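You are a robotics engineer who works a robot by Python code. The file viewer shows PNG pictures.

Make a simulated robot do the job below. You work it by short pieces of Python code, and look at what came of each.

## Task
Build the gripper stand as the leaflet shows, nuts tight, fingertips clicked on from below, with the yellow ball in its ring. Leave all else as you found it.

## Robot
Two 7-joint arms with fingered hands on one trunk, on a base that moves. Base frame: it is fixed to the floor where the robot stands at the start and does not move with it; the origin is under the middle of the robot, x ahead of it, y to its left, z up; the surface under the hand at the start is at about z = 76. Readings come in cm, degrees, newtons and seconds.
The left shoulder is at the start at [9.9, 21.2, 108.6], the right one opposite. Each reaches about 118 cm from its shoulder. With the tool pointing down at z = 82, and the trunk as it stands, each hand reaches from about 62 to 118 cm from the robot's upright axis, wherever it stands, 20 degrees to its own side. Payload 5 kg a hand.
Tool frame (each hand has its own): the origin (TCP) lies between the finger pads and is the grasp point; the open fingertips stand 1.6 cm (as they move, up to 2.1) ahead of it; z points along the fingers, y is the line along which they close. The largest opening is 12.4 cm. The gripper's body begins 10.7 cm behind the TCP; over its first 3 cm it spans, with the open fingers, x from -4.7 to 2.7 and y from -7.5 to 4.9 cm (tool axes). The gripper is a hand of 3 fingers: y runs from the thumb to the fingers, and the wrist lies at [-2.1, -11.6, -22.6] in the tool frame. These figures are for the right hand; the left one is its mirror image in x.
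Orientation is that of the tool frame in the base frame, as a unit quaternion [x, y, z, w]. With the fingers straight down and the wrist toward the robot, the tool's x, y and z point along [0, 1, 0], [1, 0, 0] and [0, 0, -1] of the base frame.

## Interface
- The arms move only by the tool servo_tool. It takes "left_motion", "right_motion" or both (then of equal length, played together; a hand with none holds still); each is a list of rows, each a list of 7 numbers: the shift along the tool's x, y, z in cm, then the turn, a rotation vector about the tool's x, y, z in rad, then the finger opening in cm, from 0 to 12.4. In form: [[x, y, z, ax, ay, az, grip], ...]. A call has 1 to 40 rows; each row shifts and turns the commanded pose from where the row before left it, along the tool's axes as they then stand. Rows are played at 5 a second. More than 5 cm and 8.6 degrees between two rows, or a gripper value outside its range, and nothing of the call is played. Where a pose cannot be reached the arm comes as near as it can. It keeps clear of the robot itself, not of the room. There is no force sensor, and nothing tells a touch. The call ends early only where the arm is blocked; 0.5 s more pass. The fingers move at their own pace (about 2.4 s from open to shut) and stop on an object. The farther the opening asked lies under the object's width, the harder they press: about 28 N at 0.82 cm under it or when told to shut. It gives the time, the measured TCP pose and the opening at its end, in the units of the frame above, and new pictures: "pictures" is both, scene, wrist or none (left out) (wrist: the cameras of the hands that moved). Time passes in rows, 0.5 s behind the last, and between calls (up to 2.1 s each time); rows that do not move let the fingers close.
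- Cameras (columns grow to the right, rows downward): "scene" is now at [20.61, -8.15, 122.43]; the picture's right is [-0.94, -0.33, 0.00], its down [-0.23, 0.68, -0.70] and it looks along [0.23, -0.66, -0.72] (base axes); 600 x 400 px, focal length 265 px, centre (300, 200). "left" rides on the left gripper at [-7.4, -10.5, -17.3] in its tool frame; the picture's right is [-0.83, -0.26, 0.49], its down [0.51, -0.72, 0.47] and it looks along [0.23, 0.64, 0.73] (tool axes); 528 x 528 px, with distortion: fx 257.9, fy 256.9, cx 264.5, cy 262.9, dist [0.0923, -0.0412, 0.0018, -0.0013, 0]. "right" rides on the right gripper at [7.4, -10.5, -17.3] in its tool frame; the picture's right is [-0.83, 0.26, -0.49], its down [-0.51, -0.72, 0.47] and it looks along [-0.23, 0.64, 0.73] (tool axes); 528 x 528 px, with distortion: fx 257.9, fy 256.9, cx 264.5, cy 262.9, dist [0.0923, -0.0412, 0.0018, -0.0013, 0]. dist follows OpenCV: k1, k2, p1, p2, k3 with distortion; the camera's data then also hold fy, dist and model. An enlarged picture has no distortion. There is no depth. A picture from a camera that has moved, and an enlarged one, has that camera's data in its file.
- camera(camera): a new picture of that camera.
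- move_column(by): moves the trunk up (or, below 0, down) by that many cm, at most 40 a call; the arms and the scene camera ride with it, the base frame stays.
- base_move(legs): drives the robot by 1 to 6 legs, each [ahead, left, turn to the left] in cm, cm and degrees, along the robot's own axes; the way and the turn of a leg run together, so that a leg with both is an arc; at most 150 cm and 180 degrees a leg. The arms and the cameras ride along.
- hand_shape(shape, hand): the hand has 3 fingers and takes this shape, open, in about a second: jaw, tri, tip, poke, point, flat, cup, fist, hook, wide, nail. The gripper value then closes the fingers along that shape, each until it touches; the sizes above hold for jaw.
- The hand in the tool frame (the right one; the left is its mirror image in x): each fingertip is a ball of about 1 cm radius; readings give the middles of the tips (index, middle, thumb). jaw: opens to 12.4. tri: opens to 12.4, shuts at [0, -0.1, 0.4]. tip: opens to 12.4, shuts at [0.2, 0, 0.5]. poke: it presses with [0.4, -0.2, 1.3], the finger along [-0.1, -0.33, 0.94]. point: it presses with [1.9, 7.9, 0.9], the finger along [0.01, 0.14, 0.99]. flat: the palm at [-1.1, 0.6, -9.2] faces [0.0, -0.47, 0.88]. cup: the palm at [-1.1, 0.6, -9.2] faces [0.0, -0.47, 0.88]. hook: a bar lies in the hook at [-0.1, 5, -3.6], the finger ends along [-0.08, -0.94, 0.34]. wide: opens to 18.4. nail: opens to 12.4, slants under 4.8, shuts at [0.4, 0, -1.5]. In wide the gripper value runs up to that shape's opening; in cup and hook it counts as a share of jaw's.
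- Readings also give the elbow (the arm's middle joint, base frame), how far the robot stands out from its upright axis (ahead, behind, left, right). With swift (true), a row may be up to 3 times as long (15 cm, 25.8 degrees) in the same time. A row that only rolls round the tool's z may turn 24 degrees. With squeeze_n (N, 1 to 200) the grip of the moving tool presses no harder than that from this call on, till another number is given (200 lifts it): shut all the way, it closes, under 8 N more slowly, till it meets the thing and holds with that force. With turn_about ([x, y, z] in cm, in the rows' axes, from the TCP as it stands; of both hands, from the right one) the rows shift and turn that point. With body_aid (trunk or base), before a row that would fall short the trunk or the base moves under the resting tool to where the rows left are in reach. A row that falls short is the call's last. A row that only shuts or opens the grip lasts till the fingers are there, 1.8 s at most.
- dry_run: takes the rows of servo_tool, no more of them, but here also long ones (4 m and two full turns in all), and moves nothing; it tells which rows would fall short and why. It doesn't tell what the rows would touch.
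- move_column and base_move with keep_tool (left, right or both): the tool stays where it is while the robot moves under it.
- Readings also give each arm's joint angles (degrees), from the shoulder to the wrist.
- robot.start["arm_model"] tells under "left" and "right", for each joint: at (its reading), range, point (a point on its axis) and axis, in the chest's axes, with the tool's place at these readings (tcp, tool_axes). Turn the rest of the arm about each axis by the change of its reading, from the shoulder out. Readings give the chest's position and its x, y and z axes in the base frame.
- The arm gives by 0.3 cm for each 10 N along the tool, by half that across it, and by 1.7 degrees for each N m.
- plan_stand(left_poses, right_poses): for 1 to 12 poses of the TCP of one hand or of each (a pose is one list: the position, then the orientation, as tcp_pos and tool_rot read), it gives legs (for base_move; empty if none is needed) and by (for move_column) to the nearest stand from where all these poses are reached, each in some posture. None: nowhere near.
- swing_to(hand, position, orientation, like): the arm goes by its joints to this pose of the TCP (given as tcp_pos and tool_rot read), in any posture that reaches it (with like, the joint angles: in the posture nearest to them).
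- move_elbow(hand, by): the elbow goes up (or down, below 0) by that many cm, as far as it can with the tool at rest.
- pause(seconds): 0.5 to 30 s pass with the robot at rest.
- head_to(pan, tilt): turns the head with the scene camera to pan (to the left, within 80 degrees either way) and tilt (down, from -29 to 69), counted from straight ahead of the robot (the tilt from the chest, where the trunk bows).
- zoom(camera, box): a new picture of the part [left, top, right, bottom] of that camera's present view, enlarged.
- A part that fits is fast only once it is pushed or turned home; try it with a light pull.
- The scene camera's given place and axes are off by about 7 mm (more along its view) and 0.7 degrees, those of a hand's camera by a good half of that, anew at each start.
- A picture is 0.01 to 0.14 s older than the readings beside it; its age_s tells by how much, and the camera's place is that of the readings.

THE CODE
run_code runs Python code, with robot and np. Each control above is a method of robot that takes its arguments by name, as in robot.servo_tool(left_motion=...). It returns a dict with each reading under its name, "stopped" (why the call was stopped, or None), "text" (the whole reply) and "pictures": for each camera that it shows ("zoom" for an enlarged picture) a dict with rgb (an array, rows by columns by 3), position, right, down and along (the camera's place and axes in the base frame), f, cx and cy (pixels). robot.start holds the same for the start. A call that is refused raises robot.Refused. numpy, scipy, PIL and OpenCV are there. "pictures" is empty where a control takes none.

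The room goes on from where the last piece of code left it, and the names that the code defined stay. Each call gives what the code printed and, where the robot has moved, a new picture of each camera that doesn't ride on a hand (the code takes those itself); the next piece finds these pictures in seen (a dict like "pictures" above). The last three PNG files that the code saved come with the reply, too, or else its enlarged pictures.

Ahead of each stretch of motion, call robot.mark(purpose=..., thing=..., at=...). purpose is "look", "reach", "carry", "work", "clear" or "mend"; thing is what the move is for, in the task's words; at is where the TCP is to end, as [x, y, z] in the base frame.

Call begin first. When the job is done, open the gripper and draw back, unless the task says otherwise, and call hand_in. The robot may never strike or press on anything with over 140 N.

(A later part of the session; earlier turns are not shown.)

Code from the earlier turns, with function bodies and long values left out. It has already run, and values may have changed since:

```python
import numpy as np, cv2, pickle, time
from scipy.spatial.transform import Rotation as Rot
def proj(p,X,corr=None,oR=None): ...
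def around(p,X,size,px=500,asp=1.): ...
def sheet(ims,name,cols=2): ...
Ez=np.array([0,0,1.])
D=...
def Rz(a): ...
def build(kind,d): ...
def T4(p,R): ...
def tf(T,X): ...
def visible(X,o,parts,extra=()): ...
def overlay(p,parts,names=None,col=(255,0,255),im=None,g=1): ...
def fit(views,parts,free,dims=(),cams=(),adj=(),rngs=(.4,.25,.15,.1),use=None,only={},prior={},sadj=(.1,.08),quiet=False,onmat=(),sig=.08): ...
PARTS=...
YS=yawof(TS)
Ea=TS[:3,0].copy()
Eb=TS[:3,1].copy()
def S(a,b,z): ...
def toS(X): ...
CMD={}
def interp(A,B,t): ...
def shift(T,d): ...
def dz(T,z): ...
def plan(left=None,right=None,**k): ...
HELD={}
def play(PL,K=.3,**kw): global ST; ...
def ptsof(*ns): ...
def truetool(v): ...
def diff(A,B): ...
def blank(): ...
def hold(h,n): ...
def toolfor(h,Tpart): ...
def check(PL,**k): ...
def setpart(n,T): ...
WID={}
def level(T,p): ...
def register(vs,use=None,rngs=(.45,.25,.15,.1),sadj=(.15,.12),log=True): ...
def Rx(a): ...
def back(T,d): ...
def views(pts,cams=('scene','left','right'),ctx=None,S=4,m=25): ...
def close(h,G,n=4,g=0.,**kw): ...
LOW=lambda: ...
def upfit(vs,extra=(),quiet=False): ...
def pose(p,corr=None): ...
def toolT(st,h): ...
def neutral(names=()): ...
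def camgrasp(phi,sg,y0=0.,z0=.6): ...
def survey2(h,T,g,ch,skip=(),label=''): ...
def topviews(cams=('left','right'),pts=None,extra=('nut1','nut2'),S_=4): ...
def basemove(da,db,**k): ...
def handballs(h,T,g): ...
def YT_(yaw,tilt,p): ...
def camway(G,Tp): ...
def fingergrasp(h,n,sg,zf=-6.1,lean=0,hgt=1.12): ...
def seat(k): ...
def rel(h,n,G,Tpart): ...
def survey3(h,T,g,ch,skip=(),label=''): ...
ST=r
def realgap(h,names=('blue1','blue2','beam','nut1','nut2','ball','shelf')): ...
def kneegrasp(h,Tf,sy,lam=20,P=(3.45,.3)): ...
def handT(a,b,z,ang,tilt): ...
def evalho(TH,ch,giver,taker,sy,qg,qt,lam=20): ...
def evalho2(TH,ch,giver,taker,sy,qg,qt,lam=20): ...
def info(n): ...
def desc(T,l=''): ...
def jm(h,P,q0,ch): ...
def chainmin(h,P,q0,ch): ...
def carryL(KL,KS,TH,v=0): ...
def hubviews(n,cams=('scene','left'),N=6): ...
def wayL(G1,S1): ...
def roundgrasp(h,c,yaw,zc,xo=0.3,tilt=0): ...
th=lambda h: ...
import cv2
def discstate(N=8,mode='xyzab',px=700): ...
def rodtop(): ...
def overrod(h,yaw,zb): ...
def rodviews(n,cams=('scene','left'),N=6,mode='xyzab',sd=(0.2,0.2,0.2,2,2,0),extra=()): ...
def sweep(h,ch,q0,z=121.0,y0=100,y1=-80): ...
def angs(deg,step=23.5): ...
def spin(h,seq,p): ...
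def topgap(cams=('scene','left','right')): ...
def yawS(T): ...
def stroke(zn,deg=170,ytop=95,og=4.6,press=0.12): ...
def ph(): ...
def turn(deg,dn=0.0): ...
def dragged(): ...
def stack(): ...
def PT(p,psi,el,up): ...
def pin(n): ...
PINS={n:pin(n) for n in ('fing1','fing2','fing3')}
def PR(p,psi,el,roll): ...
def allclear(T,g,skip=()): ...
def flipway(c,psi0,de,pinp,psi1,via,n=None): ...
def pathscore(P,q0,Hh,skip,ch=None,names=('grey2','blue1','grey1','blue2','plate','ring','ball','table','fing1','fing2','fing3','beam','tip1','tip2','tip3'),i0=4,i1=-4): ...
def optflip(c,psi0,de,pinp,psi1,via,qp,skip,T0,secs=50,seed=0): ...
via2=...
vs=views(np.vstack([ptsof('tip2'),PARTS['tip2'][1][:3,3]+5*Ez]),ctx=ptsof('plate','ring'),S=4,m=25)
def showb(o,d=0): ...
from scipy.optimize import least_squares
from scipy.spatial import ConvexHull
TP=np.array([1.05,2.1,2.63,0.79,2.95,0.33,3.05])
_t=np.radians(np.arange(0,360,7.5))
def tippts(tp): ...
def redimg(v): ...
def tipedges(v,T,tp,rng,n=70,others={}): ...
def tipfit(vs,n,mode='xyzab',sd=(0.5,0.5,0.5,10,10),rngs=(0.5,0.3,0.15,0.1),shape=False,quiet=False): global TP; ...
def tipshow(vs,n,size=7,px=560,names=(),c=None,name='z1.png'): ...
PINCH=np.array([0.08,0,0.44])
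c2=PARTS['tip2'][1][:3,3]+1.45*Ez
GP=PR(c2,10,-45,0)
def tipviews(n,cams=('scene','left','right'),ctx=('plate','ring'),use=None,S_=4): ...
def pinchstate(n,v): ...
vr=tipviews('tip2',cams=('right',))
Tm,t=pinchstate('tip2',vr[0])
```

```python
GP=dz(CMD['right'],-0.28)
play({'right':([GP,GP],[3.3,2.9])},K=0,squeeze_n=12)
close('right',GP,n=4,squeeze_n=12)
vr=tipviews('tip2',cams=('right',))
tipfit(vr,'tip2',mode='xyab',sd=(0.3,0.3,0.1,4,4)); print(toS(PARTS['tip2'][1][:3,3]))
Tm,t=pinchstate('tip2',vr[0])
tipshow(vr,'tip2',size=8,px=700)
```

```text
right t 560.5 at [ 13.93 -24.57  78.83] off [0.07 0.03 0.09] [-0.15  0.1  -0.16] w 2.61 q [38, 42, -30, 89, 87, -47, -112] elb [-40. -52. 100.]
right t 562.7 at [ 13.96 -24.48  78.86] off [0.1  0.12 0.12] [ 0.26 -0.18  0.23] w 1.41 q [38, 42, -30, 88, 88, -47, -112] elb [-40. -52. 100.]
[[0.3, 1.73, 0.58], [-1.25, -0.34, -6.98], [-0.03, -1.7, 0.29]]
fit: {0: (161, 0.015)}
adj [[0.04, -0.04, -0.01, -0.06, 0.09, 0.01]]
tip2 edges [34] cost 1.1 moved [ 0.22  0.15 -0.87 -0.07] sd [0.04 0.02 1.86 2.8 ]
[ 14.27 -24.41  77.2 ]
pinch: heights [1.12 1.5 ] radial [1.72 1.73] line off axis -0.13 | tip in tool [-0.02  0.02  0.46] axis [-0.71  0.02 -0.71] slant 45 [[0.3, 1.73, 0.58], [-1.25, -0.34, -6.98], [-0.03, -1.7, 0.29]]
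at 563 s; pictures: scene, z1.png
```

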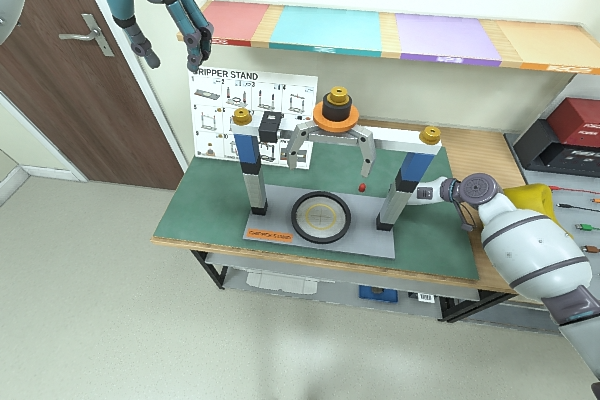

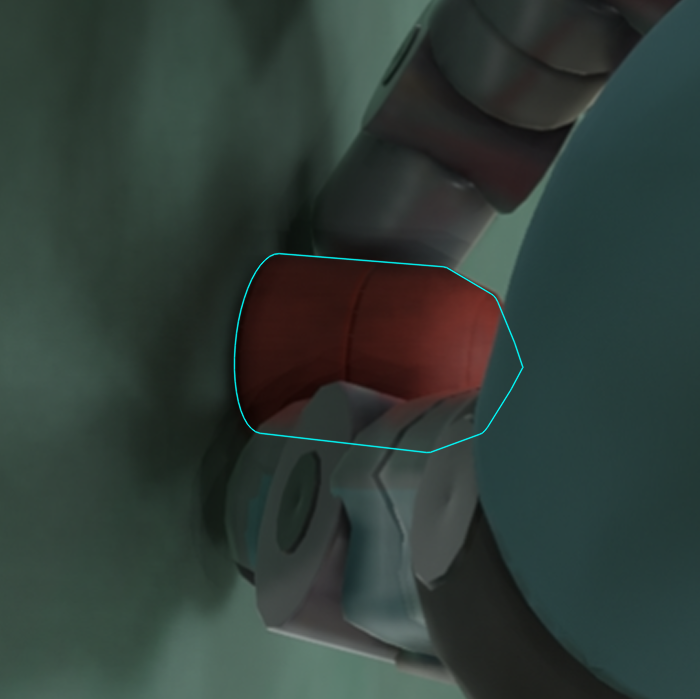

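```python
hold('right','tip2'); WID['right']=1.5
robot.mark(purpose='carry',thing='red fingertip, turned over to its pin',at=PR(PINS['fing3']-3.4*Ez,58,45,-180)[:3,3].tolist())
play({'right':([dz(GP,0.6),dz(GP,1.3),dz(GP,2.0)],[0]*3)},K=0)
vr=tipviews('tip2',cams=('right',))
tipfit(vr,'tip2',mode='xyzab',sd=(0.2,0.2,0.2,6,6)); print(toS(PARTS['tip2'][1][:3,3]))
Tm,t=pinchstate('tip2',vr[0])
tipshow(vr,'tip2',size=8,px=700)
```

```text
right t 563.9 at [ 13.98 -24.47  80.8 ] off [0.12 0.14 0.06] [ 0.17 -0.09  0.08] w 1.32 q [38, 43, -30, 91, 87, -48, -110] elb [-40. -52. 100.]
fit: {0: (182, 0.016)}
adj [[0.1, -0.0, -0.02, -0.07, -0.0, -0.01]]
tip2 edges [38] cost 0.9 moved [ 0.07 -0.1  -0.04  1.39 -0.18] sd [0.14 0.08 0.08 2.09 3.36]
[ 14.35 -24.46  79.15]
pinch: heights [1.14 1.44] radial [1.8 1.9] line off axis -0.13 | tip in tool [-0.07 -0.03  0.52] axis [-0.71 -0.01 -0.71] slant 45 [[0.21, 1.77, 0.58], [-1.2, -0.3, -6.94], [-0.03, -1.92, 0.44]]
at 564 s; pictures: scene, z1.png
```

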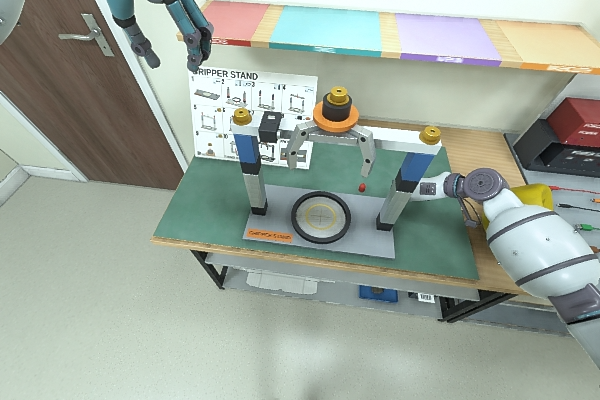

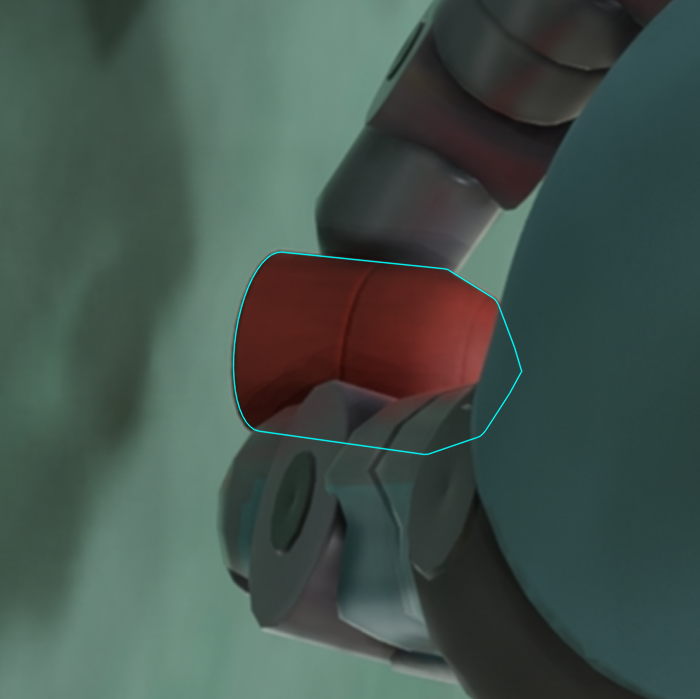

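```python
hold('right','tip2')
C=CMD['right'].copy(); cc=tf(C,PINCH)-2*Ez
W=flipway(cc,10,45,PINS['fing3'],58,via2)
LV=YT_(-85,0,S(-1,33,101))
PL=plan(right=W,left=[(LV,1.5,None)])
check(PL,lim=3,skip=('tip2',))
m_,Q=chainmin('right',PL['right'][0],None,None); print(m_,np.abs(np.diff(Q,axis=0)).max(0).round(),Q[::2,5].round())
print([toS(T[:3,3]).round(0).tolist() for T in PL['right'][0]][::3])
blank()
```

```text
36 rows; every row is in reach
left 36 rows; q [55, 63, -35, 105, 101, -80, -56] elb [-40.  63. 116.] min margin 19@0 err 0.0 
    near: {}
right 36 rows; q [21, 16, -49, 102, -123, -49, -116] elb [-51. -32.  87.] min margin 12@12 err 0.0 
    near: {'plate': (2.8, 0, 0), 'grey2': (1.5, 1, 2), 'table': (2.4, 0, 0), 'table/held': (2.6, 0, 9), 'grey2/held': (2.5, 14, 9), 'table/arm': (3.8, 33, 5), 'fing3': (1.3, 35, 0), 'fing3/held': (1.4, 35, 9)}
20.76868623799499 [ 6.  6.  4.  7. 17.  8.  8.] [-48. -50. -55. -57. -44. -35. -39. -45. -47. -46. -43. -40. -36. -32. -30. -39. -49. -50.]
[[14.0, -25.0, 81.0], [10.0, -27.0, 84.0], [2.0, -30.0, 87.0], [-4.0, -26.0, 87.0], [-8.0, -19.0, 87.0], [-5.0, -13.0, 87.0], [-4.0, -10.0, 89.0], [-4.0, -8.0, 91.0], [-4.0, -5.0, 94.0], [-4.0, -1.0, 96.0], [-4.0, 4.0, 98.0], [-5.0, 8.0, 101.0]]
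at 564 s; pictures: scene
```

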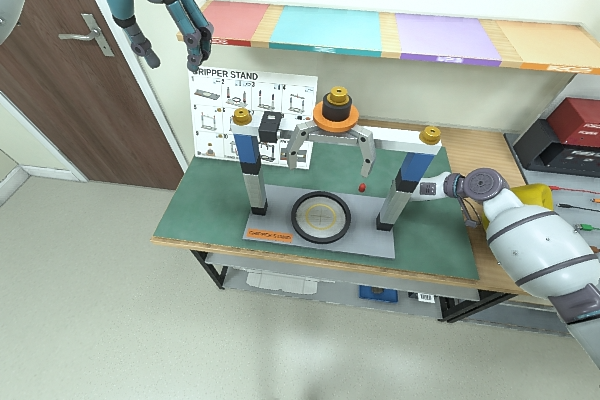

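```python
cut=lambda PL,a,b:{h:(list(PL[h][0])[a:b],list(PL[h][1])[a:b]) for h in PL}
play(cut(PL,0,8),K=0)
vr=tipviews('tip2',cams=('right','scene'))
tipfit(vr,'tip2',mode='xyzab',sd=(0.2,0.2,0.2,6,6))
Tm,t=pinchstate('tip2',vr[0])
l=tf(np.linalg.inv(Tm)@PARTS['tip2'][1],np.array([0,0,1.4]))
if np.linalg.norm(l-[0,0,0.5])<0.3 and ST['right_width']>1.1:
    play(cut(PL,8,99),K=0.3)
    vs=tipviews('tip2',ctx=('ring','beam','fing3'))
    upfit(vs,extra=('nut1','nut2','nut3','spacer','orange','fing1','fing2','fing3'))
    register(vs,use=list(LOW())+['beam','hub','fing2','fing3','blue1','blue2'],log=False)
    tipfit(vs,'tip2',mode='xyzab',sd=(0.3,0.3,0.3,8,8))
    Tm,t=pinchstate('tip2',vs[2])
    print('off pin',(toS(PARTS['tip2'][1][:3,3])-toS(pin('fing3'))).round(2),'tilt',np.degrees(Rz(-YS)@PARTS['tip2'][1][:3,2])[:2].round(1))
    tipshow(vs,'tip2',size=8,names=['fing3'],c=pin('fing3')-2*Ez)
else: tipshow(vr,'tip2',size=8)
```

```text
left t 566.5 at [ -1.06  30.75 114.28] off [0.   0.16 0.02] [ 0.09 -0.11  0.02] w 4.99 q [67, 61, -32, 107, 105, -90, -45] elb [-35.  62. 119.]
right t 566.5 at [  0.03 -29.48  87.28] off [-0.03  0.09 -0.08] [0.52 0.23 0.02] w 1.42 q [26, 62, -24, 111, 93, -52, -120] elb [-50. -62. 110.]
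fit: {0: (196, 0.019), 1: (434, 0.016)}
adj [[0.12, -0.01, -0.12, -0.11, 0.03, -0.07], [-0.01, 0.03, 0.05, 0.01, 0.0, -0.03]]
tip2 edges [36, 22] cost 4.8 moved [-0.21  0.02  0.03  4.83  1.17] sd [0.03 0.03 0.02 2.02 3.1 ]
pinch: heights [0.86 1.41] radial [1.83 1.79] line off axis -0.04 | tip in tool [-0.06 -0.1   0.31] axis [-0.72 -0.08 -0.69] slant 46 [[0.21, 1.77, 0.58], [-1.2, -0.3, -6.94], [0.1, -1.88, 0.35]]
left t 573.0 at [ -0.88  32.92 101.16] off [ 0.12 -0.08  0.16] [ 0.15 -0.21  0.03] w 4.99 q [55, 63, -34, 105, 101, -80, -56] elb [-39.  63. 116.]
right t 573.0 at [ -4.99   7.63 101.65] off [-0.18 -0.07 -0.02] [ 0.08 -0.18 -0.1 ] w 1.42 q [20, 16, -49, 102, -124, -49, -115] elb [-51. -32.  86.]
fit: {0: (261, 0.014), 1: (181, 0.009), 2: (5, 0.085)}
adj [[-0.04, 0.02, 0.05, 0.01, -0.01, -0.01], [0.06, 0.04, -0.02, -0.05, -0.01, 0.02], [0.02, 0.06, -0.04, 0.02, 0.01, 0.02]]
beam moved [ 0.04 -0.03  0.01  0.09  0.02 -0.08] now [  0.04  -0.08 110.23]
fit: {0: (879, 0.019), 1: (615, 0.016), 2: (531, 0.024)}
adj [[0.02, -0.02, 0.06, 0.04, 0.03, -0.01], [0.06, 0.04, -0.04, -0.06, -0.06, -0.03], [0.1, 0.1, -0.07, -0.15, -0.03, 0.1]]
tip2 edges [47, 51, 31] cost 7.0 moved [-0.23 -0.08  0.19  0.53  1.72] sd [0.01 0.01 0.01 0.85 0.87]
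pinch: heights [1.18 1.46] radial [1.76 1.81] line off axis -0.12 | tip in tool [-0.02 -0.05  0.47] axis [-0.72 -0.02 -0.69] slant 46 [[0.16, 1.71, 0.55], [-1.2, -0.3, -6.94], [0.07, -1.85, 0.33]]
off pin [-0.13  0.01 -2.02] tilt [0.  1.8]
at 573 s; pictures: scene, z1.png
```

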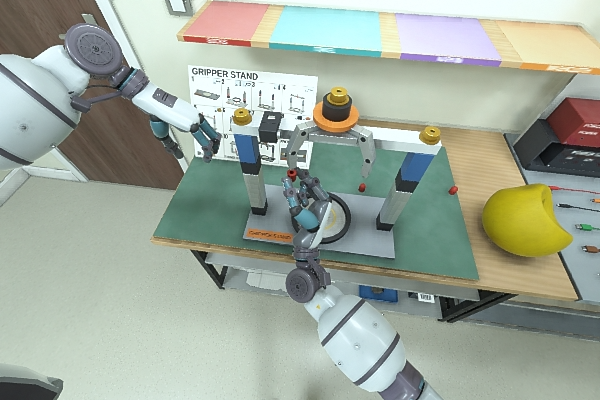

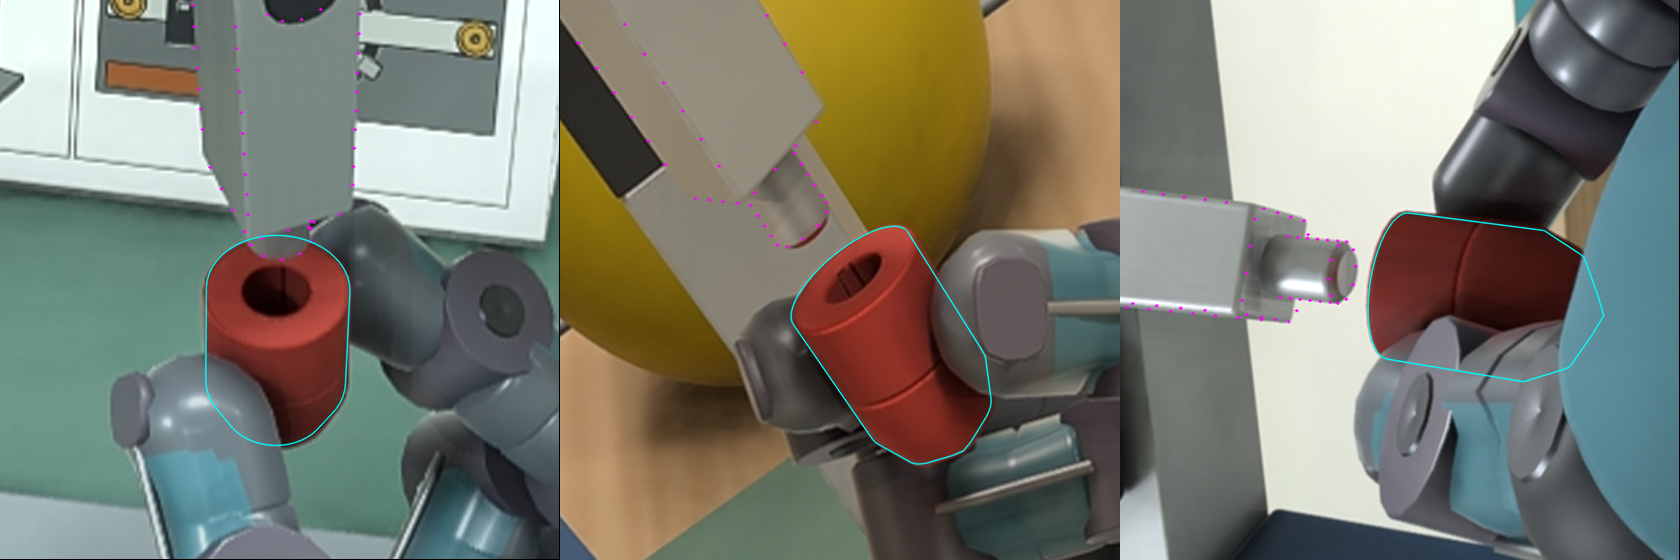

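```python
def tipto(n,fn,d,frac=1.0):
    T=PARTS[n][1]; ax=-PARTS[fn][1][:3,2]; v_=np.cross(T[:3,2],ax)*frac
    R=Rot.from_rotvec(v_).as_matrix()@T[:3,:3]
    return toolfor('right',T4(pin(fn)-d*ax,R))
TOP=('nut1','nut2','nut3','spacer','orange','fing1','fing2','fing3')
ON=[]
def pinviews(n,fn,cams=('scene','left','right'),sd=(0.2,0.2,0.3,4,4),rngs=(0.4,0.25,0.15,0.1)):
    c=pin(fn)
    vs=views(np.vstack([c+np.array([[2.5,0,0],[-2.5,0,0],[0,2.5,0],[0,-2.5,0],[0,0,-5]]),ptsof(fn)]),cams=cams,ctx=ptsof('ring','beam'),S=4,m=25)
    ex=[v for v in vs if v['cam']!='right']
    register(ex,use=LOW(),log=False)
    B0=PARTS['beam'][1].copy()
    upfit(ex,extra=TOP)
    for k in ON: setpart(k,PARTS['beam'][1]@np.linalg.inv(B0)@PARTS[k][1])
    register(vs,use=list(LOW())+['beam','hub','fing1','fing2','fing3','blue1','blue2'],log=False)
    fit(vs,PARTS,{fn:'xyzabc'},rngs=(0.2,0.12,0.08),prior=(0.05,0.05,0.05,0.7,0.7,0.7),quiet=True)
    tipfit(vs,n,mode='xyzab',sd=sd,rngs=rngs)
    e=tf(np.linalg.inv(PARTS[fn][1]),PARTS[n][1][:3,3])-np.array([D['pin_x'],0,-D['f_end']])
    print('>>> off pin',(toS(PARTS[n][1][:3,3])-toS(pin(fn))).round(2),'along %.2f'%e[2],'tilt',np.degrees(Rz(-YS)@(PARTS[n][1][:3,2]+PARTS[fn][1][:3,2]))[:2].round(1),'pin at',toS(pin(fn)).round(2))
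    if 'right' in cams: pinchstate(n,vs[list(cams).index('right')])
    tipshow(vs,n,size=8,names=[fn],c=pin(fn)-1.5*Ez)
    return vs,e
hold('right','tip2')
G0=tipto('tip2','fing3',-1.35)
robot.mark(purpose='work',thing='red fingertip, onto the front-left pin',at=tipto('tip2','fing3',0)[:3,3].tolist())
play({'right':([interp(CMD['right'],G0,0.6),G0],[0,0])},K=0)
vs,e=pinviews('tip2','fing3')
```

```text
right t 573.8 at [ -4.7    7.59 102.35] off [0.02 0.01 0.01] [ 0.05  0.12 -0.1 ] w 1.42 q [20, 17, -48, 103, -123, -47, -117] elb [-51. -33.  86.]
fit: {0: (252, 0.014), 1: (184, 0.01)}
adj [[-0.05, 0.01, 0.05, 0.01, -0.01, -0.02], [0.01, -0.0, -0.02, -0.0, 0.03, -0.05]]
beam moved [-0.02  0.02 -0.01 -0.02  0.06  0.08] now [  0.03  -0.06 110.22]
fit: {0: (870, 0.019), 1: (693, 0.016), 2: (630, 0.024)}
adj [[0.0, 0.01, 0.05, 0.01, 0.02, -0.01], [0.02, -0.01, -0.04, -0.01, 0.03, -0.07], [0.11, -0.09, 0.01, -0.12, -0.04, 0.03]]
tip2 edges [40, 47, 37] cost 9.4 moved [-0.01 -0.03  0.01  0.09  0.16] sd [0.01 0.01 0.01 0.91 0.87]
>>> off pin [ 0.05 -0.07 -1.36] along -1.36 tilt [ 0.2 -0.2] pin at [ -4.68   7.92 105.47]
pinch: heights [1.19 1.46] radial [1.78 1.78] line off axis -0.07 | tip in tool [ 0.01 -0.07  0.44] axis [-0.73 -0.02 -0.69] slant 47 [[0.16, 1.71, 0.55], [-1.2, -0.3, -6.94], [0.07, -1.85, 0.33]]
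at 574 s; pictures: scene, z1.png
```

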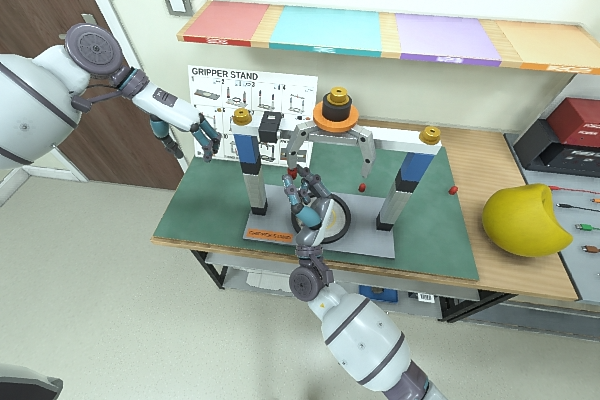

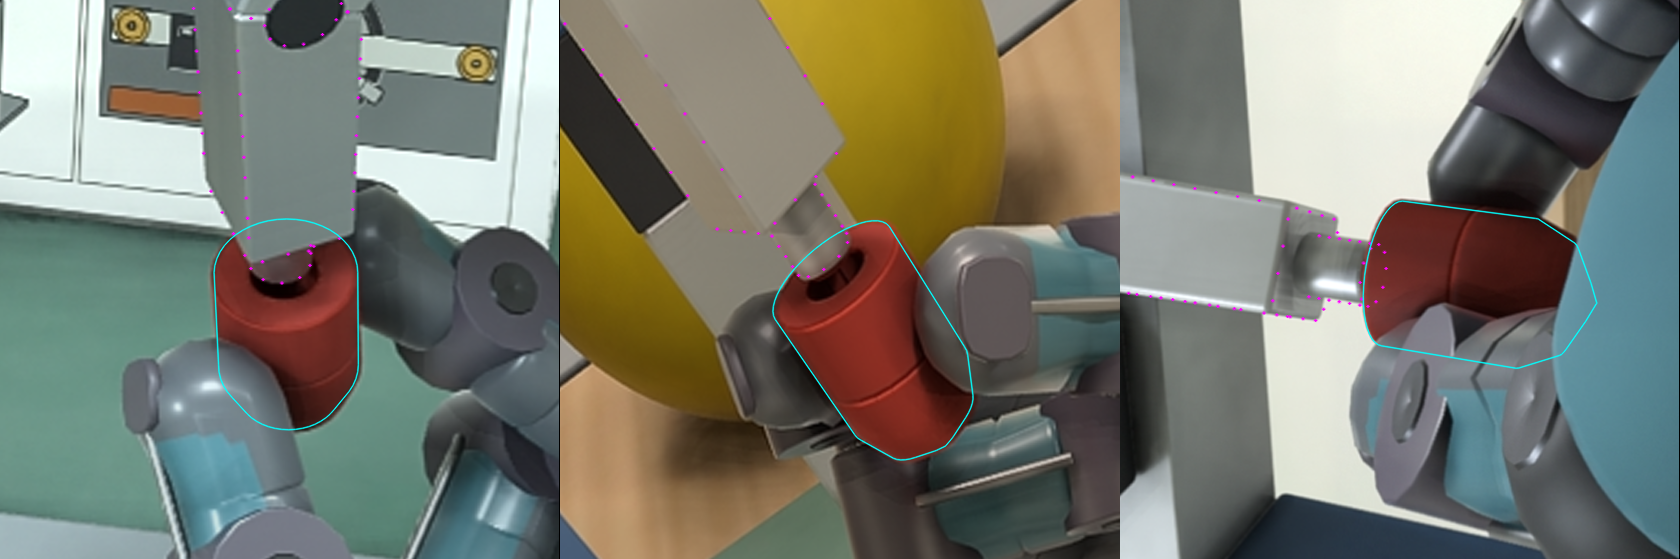

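```python
hold('right','tip2'); C=CMD['right'].copy()
G0=tipto('tip2','fing3',-1.36,0); d=(G0[:3,3]-C[:3,3])*0.7
play({'right':([shift(dz(C,0.12),d),shift(dz(C,0.35),d),shift(dz(C,0.6),d),shift(dz(C,0.8),d)],[0]*4)},K=0)
vs,e=pinviews('tip2','fing3')
```

```text
right t 575.1 at [ -4.74   7.46 102.99] off [ 0.   -0.17 -0.15] [ 0.05  0.12 -0.1 ] w 1.43 q [20, 17, -48, 104, -123, -46, -118] elb [-51. -33.  87.]
fit: {0: (249, 0.014), 1: (184, 0.01)}
adj [[-0.05, 0.01, 0.05, 0.02, -0.02, -0.01], [0.01, 0.0, -0.02, -0.0, 0.03, -0.05]]
beam moved [ 0.   -0.01 -0.    0.    0.02 -0.01] now [  0.03  -0.07 110.22]
fit: {0: (857, 0.02), 1: (693, 0.016), 2: (621, 0.021)}
adj [[0.0, 0.0, 0.04, 0.02, 0.01, -0.01], [0.02, 0.0, -0.03, -0.01, 0.03, -0.07], [0.03, -0.08, 0.03, -0.14, 0.02, 0.07]]
tip2 edges [34, 47, 36] cost 9.7 moved [ 0.03 -0.06 -0.23 -2.2  -0.53] sd [0.01 0.01 0.01 0.97 0.92]
>>> off pin [ 0.03 -0.03 -0.8 ] along -0.80 tilt [ 1.7 -2. ] pin at [ -4.68   7.92 105.48]
pinch: heights [1.17 1.38] radial [1.79 1.73] line off axis -0.11 | tip in tool [-0.09 -0.07  0.42] axis [-0.72  0.02 -0.69] slant 46 [[0.16, 1.71, 0.55], [-1.2, -0.3, -6.94], [0.0, -1.79, 0.3]]
at 575 s; pictures: scene, z1.png
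```

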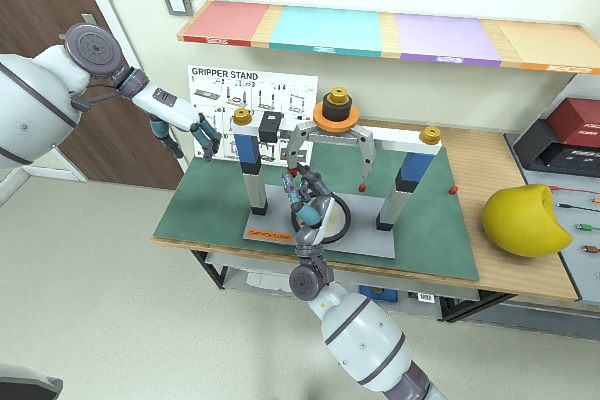

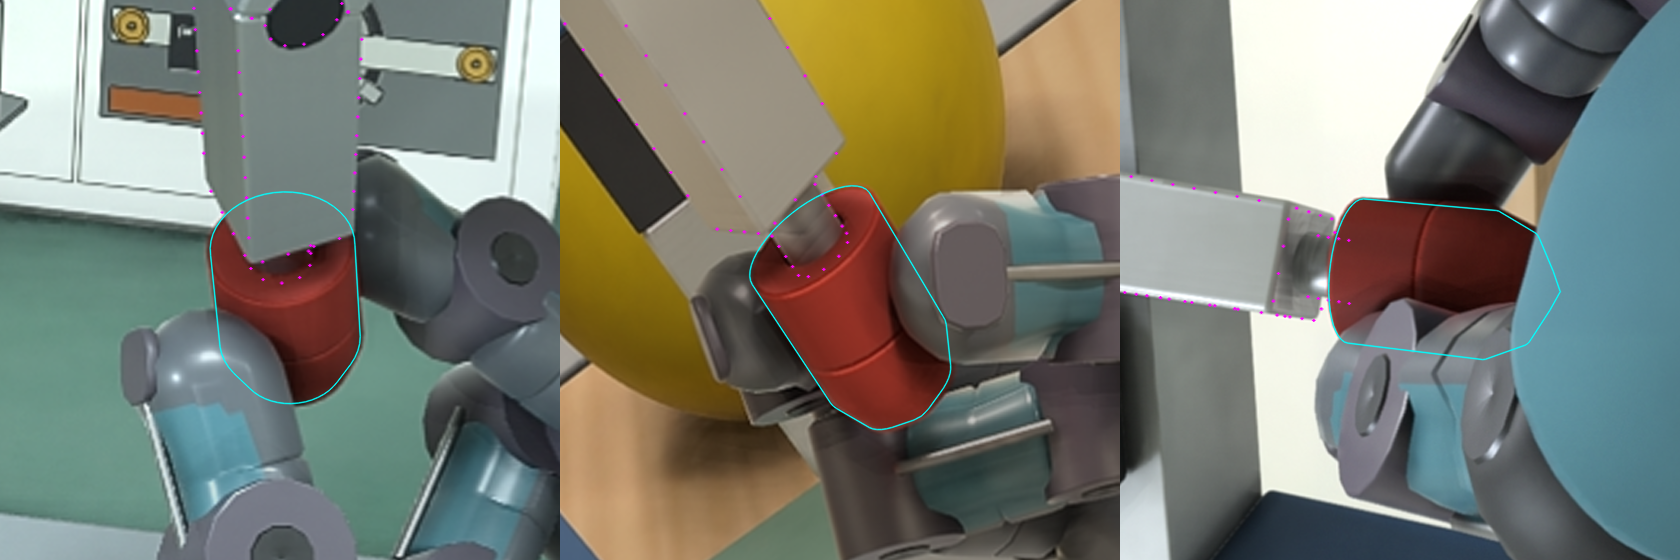

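```python
C=shift(CMD['right'],0.08*Eb-0.04*Ea)
play({'right':([C,dz(C,0.25),dz(C,0.5),dz(C,0.75),dz(C,0.9)],[0]*5)},K=0,squeeze_n=200)
hold('right','tip2') if False else None
setpart('tip2',dz(PARTS['tip2'][1],-0.2))
vs,e=pinviews('tip2','fing3',sd=(0.2,0.2,0.5,5,5),rngs=(0.6,0.4,0.25,0.15,0.1))
```

```text
right t 576.6 at [ -4.75   7.79 103.81] off [ 0.04  0.08 -0.23] [-0.04  0.24 -0.08] w 1.31 q [20, 17, -48, 105, -122, -45, -119] elb [-52. -32.  87.]
fit: {0: (248, 0.014), 1: (188, 0.01)}
adj [[-0.04, 0.02, 0.05, 0.02, -0.01, -0.01], [0.01, -0.02, -0.01, -0.01, 0.03, -0.06]]
beam moved [ 0.25  0.07  0.04  0.    1.14 -0.15] now [  0.28  -0.   110.25]
fit: {0: (853, 0.021), 1: (702, 0.015), 2: (603, 0.021)}
adj [[0.03, -0.01, 0.04, 0.02, 0.03, -0.01], [0.03, -0.02, -0.02, -0.02, 0.03, -0.08], [0.06, -0.06, -0.03, -0.18, 0.02, 0.15]]
tip2 edges [23, 37, 20] cost 8.4 moved [ 0.27 -0.11 -0.51 -6.97  0.1 ] sd [0.01 0.02 0.02 1.19 1.06]
>>> off pin [-0.04 -0.   -0.54] along -0.54 tilt [ 7.  -4.6] pin at [ -4.5    8.04 105.63]
pinch: heights [0.94 1.08] radial [1.59 1.66] line off axis -0.09 | tip in tool [-0.39  0.08  0.21] axis [-0.72  0.11 -0.69] slant 46 [[0.2, 1.6, 0.5], [-1.35, -0.3, -7.08], [-0.3, -1.61, 0.33]]
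at 577 s; pictures: scene, z1.png
```

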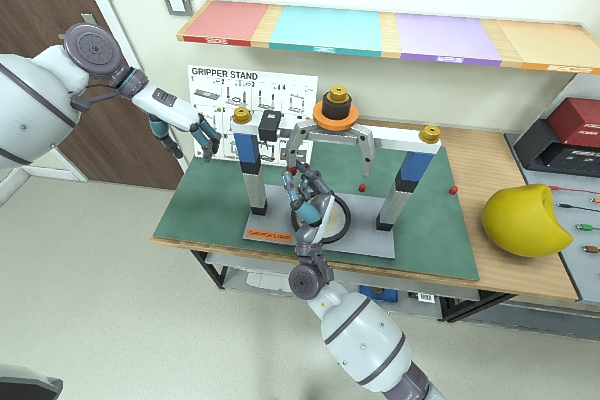

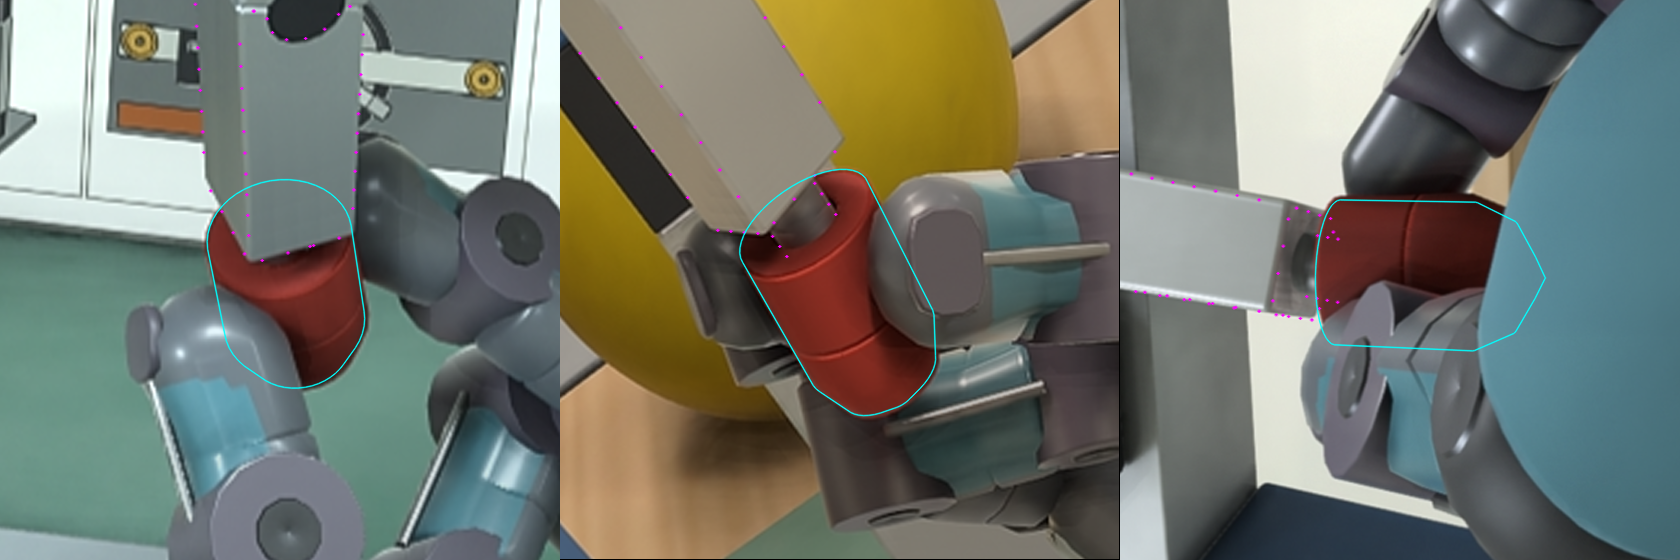

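```python
hold('right','tip2'); C=CMD['right'].copy()
G0=tipto('tip2','fing3',-0.6,1.0); G0=shift(G0,-0.08*Ea-0.05*Eb); print(diff(C,G0))
G1_=dz(G0,0.25)
play({'right':([interp(C,G0,0.35),interp(C,G0,0.7),G0,G1_],[0]*4)},K=0)
vs,e=pinviews('tip2','fing3',sd=(0.2,0.2,0.5,6,6),rngs=(0.6,0.4,0.25,0.15,0.1))
```

```text
[-0.17  0.04 -0.05  4.64  6.96 -0.04]
right t 577.7 at [ -4.89   7.81 103.95] off [ 0.08  0.06 -0.29] [0.05 0.12 0.3 ] w 1.32 q [16, 14, -45, 109, -116, -41, -123] elb [-55. -30.  86.]
fit: {0: (254, 0.015), 1: (199, 0.01)}
adj [[-0.05, 0.01, 0.05, 0.02, -0.02, -0.01], [-0.04, -0.0, -0.04, 0.05, 0.04, 0.01]]
beam moved [-0.08 -0.02 -0.   -0.03 -0.15  0.13] now [  0.19  -0.02 110.25]
fit: {0: (862, 0.02), 1: (702, 0.014), 2: (620, 0.024)}
adj [[0.01, 0.0, 0.05, 0.02, 0.02, -0.02], [-0.02, -0.01, -0.04, 0.05, 0.04, -0.01], [-0.0, -0.05, -0.03, -0.08, -0.03, 0.08]]
tip2 edges [26, 36, 21] cost 6.7 moved [-0.04  0.01 -0.06  3.09 -1.61] sd [0.01 0.01 0.02 1.1  0.95]
>>> off pin [ 0.04 -0.02 -0.39] along -0.39 tilt [-3.5  0.8] pin at [ -4.59   8.   105.6 ]
pinch: heights [0.89 1.  ] radial [1.59 1.65] line off axis -0.15 | tip in tool [-0.32  0.05  0.19] axis [-0.71  0.05 -0.71] slant 45 [[0.2, 1.6, 0.5], [-1.35, -0.3, -7.08], [0.02, -1.61, 0.3]]
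at 578 s; pictures: scene, z1.png
```

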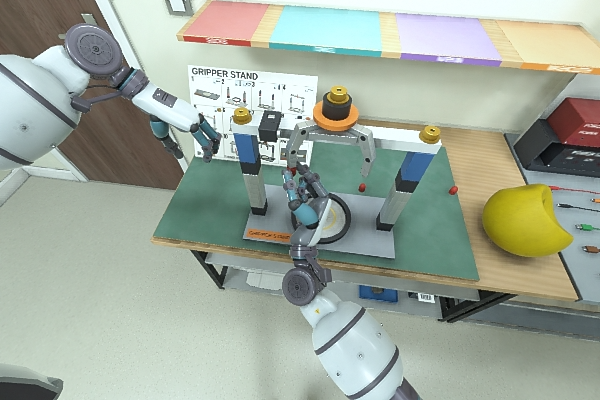

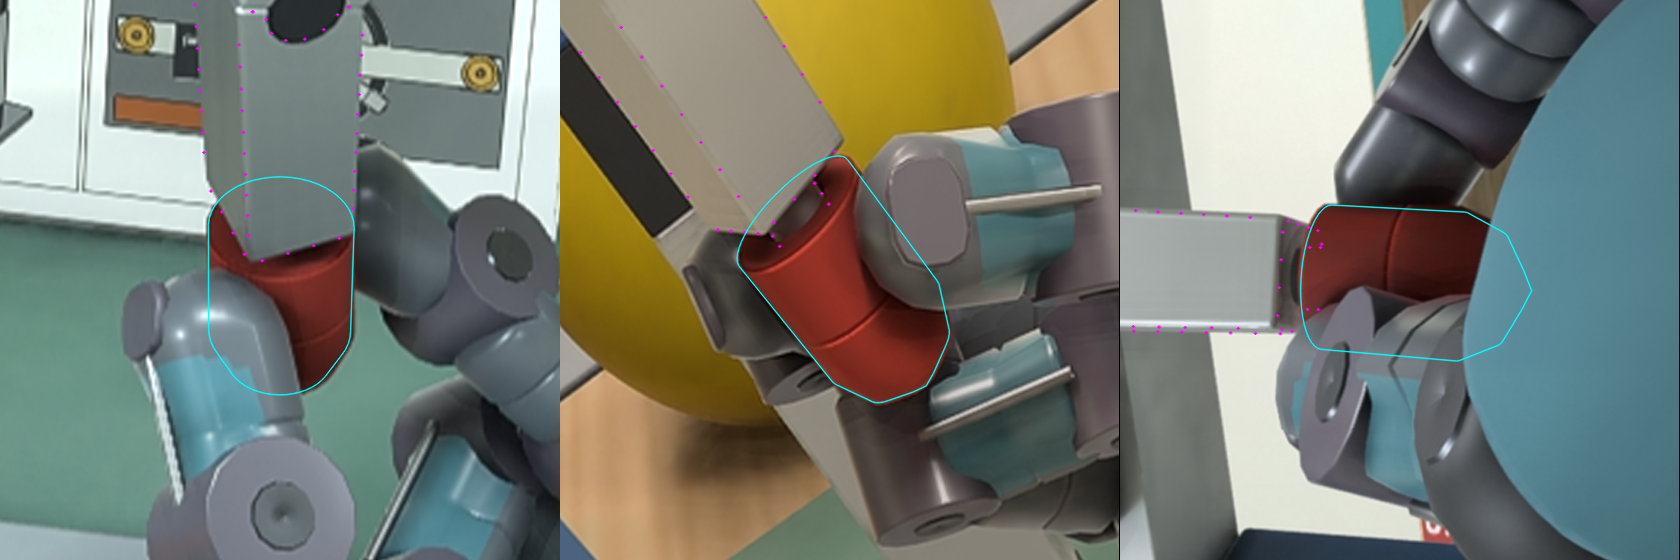

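```python
hold('right','tip2'); C=CMD['right'].copy()
G0=tipto('tip2','fing3',-0.39,0.35); G0=shift(G0,-0.03*Ea); print(diff(C,G0))
play({'right':([dz(G0,0.15),dz(G0,0.35),dz(G0,0.55)],[0]*3)},K=0)
setpart('tip2',dz(PARTS['tip2'][1],-0.25))
vs,e=pinviews('tip2','fing3',sd=(0.2,0.2,0.5,6,6),rngs=(0.5,0.35,0.25,0.15,0.1))
```

```text
[-0.05  0.02 -0.01 -0.27 -1.21  0.  ]
right t 578.5 at [ -4.93   7.7  104.45] off [ 0.08 -0.07 -0.33] [-0.17  0.17  0.09] w 1.3 q [16, 14, -45, 109, -116, -41, -122] elb [-54. -30.  86.]
fit: {0: (250, 0.015), 1: (193, 0.009)}
adj [[-0.04, 0.02, 0.07, 0.01, -0.01, -0.01], [-0.02, -0.02, -0.05, 0.05, 0.03, -0.02]]
beam moved [ 0.02 -0.    0.    0.02  0.09  0.01] now [  0.22  -0.02 110.25]
fit: {0: (862, 0.02), 1: (684, 0.017), 2: (593, 0.023)}
adj [[0.03, -0.0, 0.05, 0.02, 0.02, -0.02], [-0.01, -0.03, -0.06, 0.05, 0.05, -0.02], [-0.0, -0.08, -0.07, -0.2, 0.02, 0.1]]
tip2 edges [22, 35, 20] cost 5.4 moved [0.02 0.01 0.18 0.42 0.79] sd [0.01 0.01 0.02 1.17 1.02]
>>> off pin [ 0.04 -0.02  0.03] along 0.03 tilt [-1.7  1. ] pin at [ -4.65   8.01 105.66]
pinch: heights [0.83 0.96] radial [1.6  1.64] line off axis -0.20 | tip in tool [-0.4   0.03  0.19] axis [-0.72  0.04 -0.69] slant 46 [[0.2, 1.6, 0.5], [-1.35, -0.3, -7.08], [0.02, -1.61, 0.3]]
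at 579 s; pictures: scene, z1.png
```

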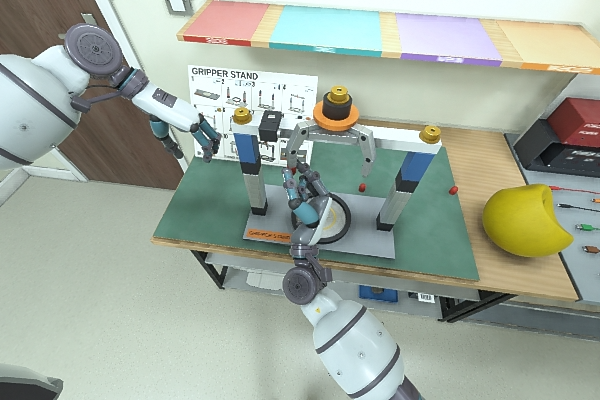

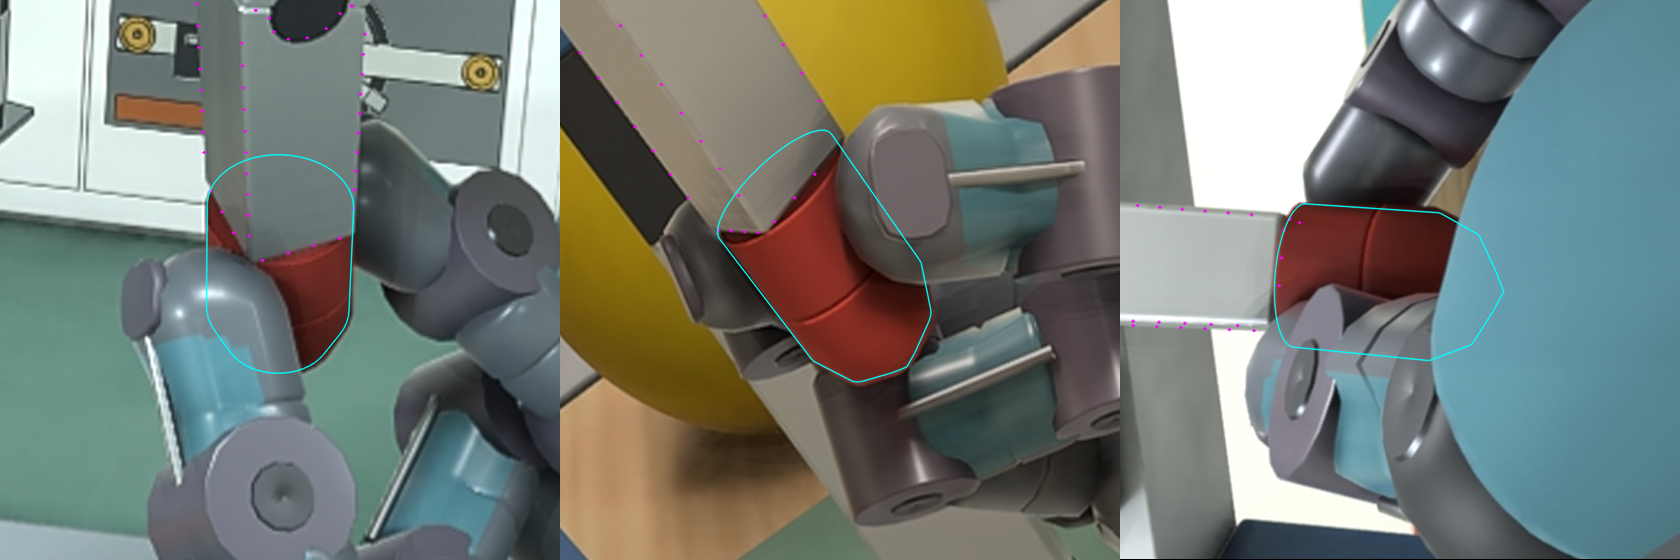

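```python
C=CMD['right'].copy()
play({'right':([dz(C,0.22),dz(C,0.22)],[0]*2)},K=0)
setpart('tip2',dz(PARTS['tip2'][1],-0.2))
vs,e=pinviews('tip2','fing3',sd=(0.2,0.2,0.5,6,6),rngs=(0.4,0.25,0.15,0.1))
robot.mark(purpose='work',thing='red fingertip, tried with a light pull',at=dz(C,-0.85)[:3,3].tolist())
play({'right':([dz(C,-0.2),dz(C,-0.55),dz(C,-0.85)],[0]*3)},K=0)
setpart('tip2',dz(PARTS['tip2'][1],0.55))
vs,e=pinviews('tip2','fing3',sd=(0.2,0.2,0.5,6,6),rngs=(0.5,0.35,0.25,0.15,0.1))
```

```text
right t 579.0 at [ -4.85   7.72 104.48] off [ 0.16 -0.05 -0.52] [-0.23  0.26  0.08] w 1.28 q [16, 14, -45, 109, -116, -41, -123] elb [-54. -30.  86.]
fit: {0: (250, 0.014), 1: (193, 0.009)}
adj [[-0.04, 0.02, 0.05, 0.01, -0.02, -0.02], [-0.03, 0.07, 0.01, -0.04, 0.05, 0.03]]
beam moved [ 0.09 -0.03 -0.01 -0.01  0.2   0.04] now [  0.31  -0.05 110.24]
fit: {0: (859, 0.02), 1: (686, 0.017), 2: (599, 0.024)}
adj [[0.02, 0.0, 0.02, 0.02, 0.01, -0.02], [-0.03, 0.1, 0.01, -0.05, 0.07, 0.06], [0.13, -0.19, -0.11, -0.13, 0.05, 0.04]]
tip2 edges [21, 35, 20] cost 5.1 moved [ 0.05 -0.02 -0.07  0.67  0.88] sd [0.01 0.02 0.02 1.14 1.07]
>>> off pin [ 0.04 -0.02  0.03] along 0.03 tilt [-1.6  1.2] pin at [ -4.61   7.98 105.68]
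pinch: heights [0.79 0.93] radial [1.59 1.65] line off axis -0.20 | tip in tool [-0.41  0.04  0.17] axis [-0.72  0.04 -0.69] slant 46 [[0.2, 1.6, 0.5], [-1.35, -0.3, -7.08], [0.02, -1.61, 0.3]]
right t 580.1 at [ -4.93   7.7  104.09] off [ 0.08 -0.07  0.16] [-0.08 -0.14  0.08] w 1.28 q [17, 14, -46, 108, -117, -42, -121] elb [-54. -30.  86.]
fit: {0: (251, 0.015), 1: (192, 0.011)}
adj [[-0.05, 0.01, 0.05, 0.02, -0.02, -0.02], [-0.0, 0.1, -0.07, 0.04, 0.02, -0.08]]
beam moved [-0.34  0.01 -0.05  0.   -1.29  0.02] now [ -0.03  -0.05 110.19]
fit: {0: (860, 0.021), 1: (674, 0.015), 2: (616, 0.027)}
adj [[0.0, 0.0, 0.04, 0.03, 0.01, -0.03], [-0.01, 0.13, -0.07, 0.03, 0.03, -0.07], [-0.07, -0.03, -0.04, 0.1, 0.04, 0.07]]
tip2 edges [21, 37, 23] cost 5.6 moved [-0.13 -0.03 -0.05  1.28  1.03] sd [0.01 0.01 0.02 1.04 1.07]
>>> off pin [ 0.06 -0.03 -0.05] along -0.05 tilt [-3.7  2.2] pin at [ -4.8    7.92 105.46]
pinch: heights [0.92 0.82] radial [1.64 1.72] line off axis -0.19 | tip in tool [-0.23 -0.03  0.21] axis [-0.72  0.02 -0.69] slant 46 [[0.2, 1.6, 0.5], [-1.35, -0.3, -7.08], [0.36, -1.73, 0.37]]
at 580 s; pictures: scene, z1.png
```

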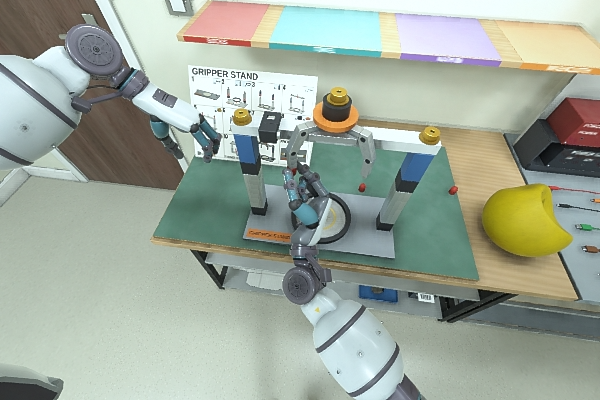

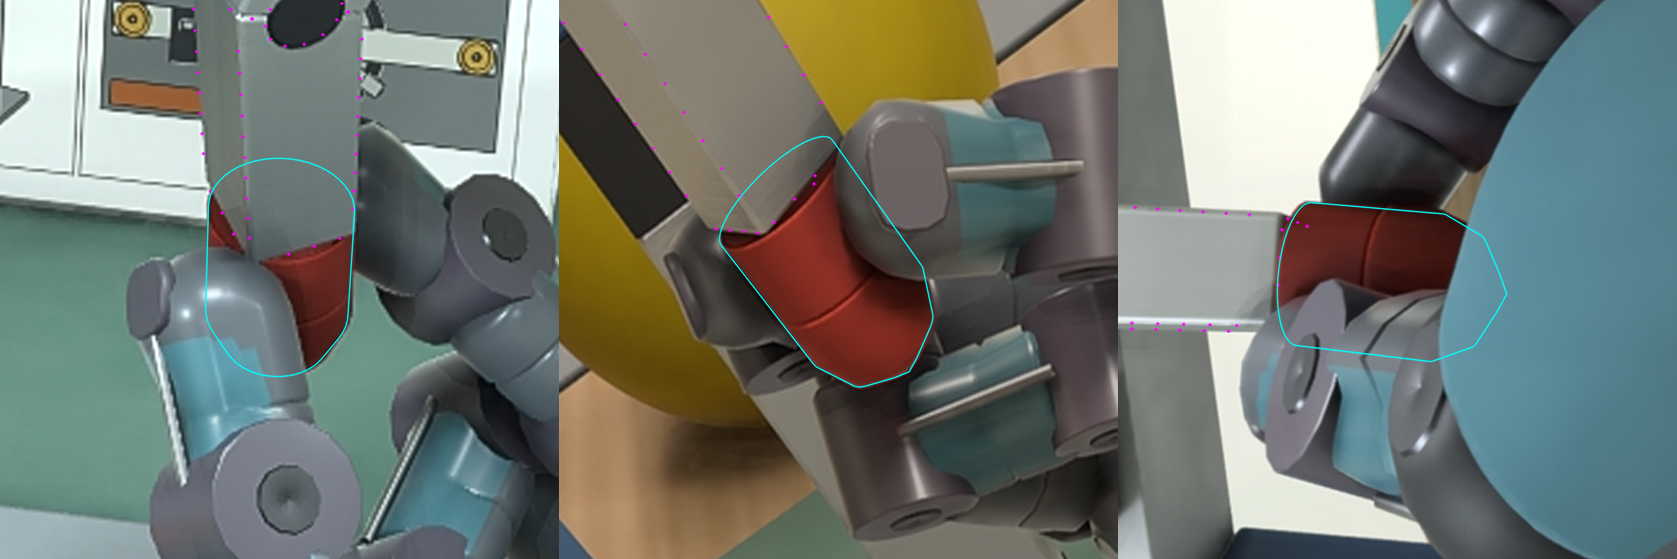

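```python
C0=dz(CMD['right'],0.85)
HELD.pop('right',None); ON.append('tip2')
A=dz(C0,-0.05); Bn=dz(C0,-0.3)
robot.mark(purpose='clear',thing='red fingertip on the front-left pin',at=back(dz(Bn,-2),3)[:3,3].tolist())
play({'right':([dz(C0,-0.4),A,A,dz(C0,-0.15),Bn,Bn],[0,0,1.6,2.6,3.6,4.2])},K=0)
play(plan(right=[(back(dz(Bn,-2),3),1.5,4.4)]),K=0.3)
setpart('tip2',T4(pin('fing3'),level(PARTS['tip2'][1]@T4((0,0,0),Rx(180)),np.zeros(3))[:3,:3]@Rx(180)))
vs,e=pinviews('tip2','fing3',sd=(0.2,0.2,0.3,6,6),rngs=(0.4,0.25,0.15,0.1))
sheet([around(v,pin('fing3')-0.7*Ez,5,px=600) for v in vs],'z2.png',cols=3)
```

```text
right t 582.5 at [ -5.     7.66 104.57] off [ 0.01 -0.11  0.09] [ 0.02 -0.01  0.17] w 3.97 q [17, 14, -45, 109, -117, -42, -122] elb [-54. -31.  86.]
right t 584.1 at [ -6.17   6.2  100.4 ] off [ 0.16  0.16 -0.01] [ 0.02 -0.01  0.17] w 4.24 q [16, 17, -47, 105, -120, -46, -116] elb [-55. -32.  86.]
fit: {0: (267, 0.016), 1: (185, 0.011)}
adj [[-0.04, 0.01, 0.05, 0.02, -0.02, -0.02], [0.0, 0.05, -0.05, 0.04, 0.02, -0.06]]
beam moved [-0.01 -0.    0.01 -0.01  0.02  0.02] now [ -0.03  -0.05 110.2 ]
fit: {0: (878, 0.02), 1: (674, 0.016), 2: (714, 0.023)}
adj [[-0.01, 0.01, 0.03, 0.01, -0.0, -0.02], [0.0, 0.06, -0.06, 0.04, 0.03, -0.04], [-0.04, 0.06, 0.0, 0.03, 0.03, 0.0]]
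tip2 edges [45, 50, 70] cost 7.7 moved [ 0.   -0.01  0.04  0.26  0.37] sd [0.01 0.01 0.01 0.69 0.89]
>>> off pin [ 0.01 -0.03  0.04] along 0.04 tilt [-0.2  0.4] pin at [ -4.81   7.93 105.47]
pinch: heights [4.93 4.52] radial [3.64 3.99] line off axis -2.03 | tip in tool [ 1.12 -0.18  4.18] axis [-0.72  0.09 -0.69] slant 47 [[0.15, 3.19, 0.52], [-1.2, -0.43, -5.78], [0.06, -3.28, 0.32]]
at 584 s; pictures: scene, z1.png, z2.png
```

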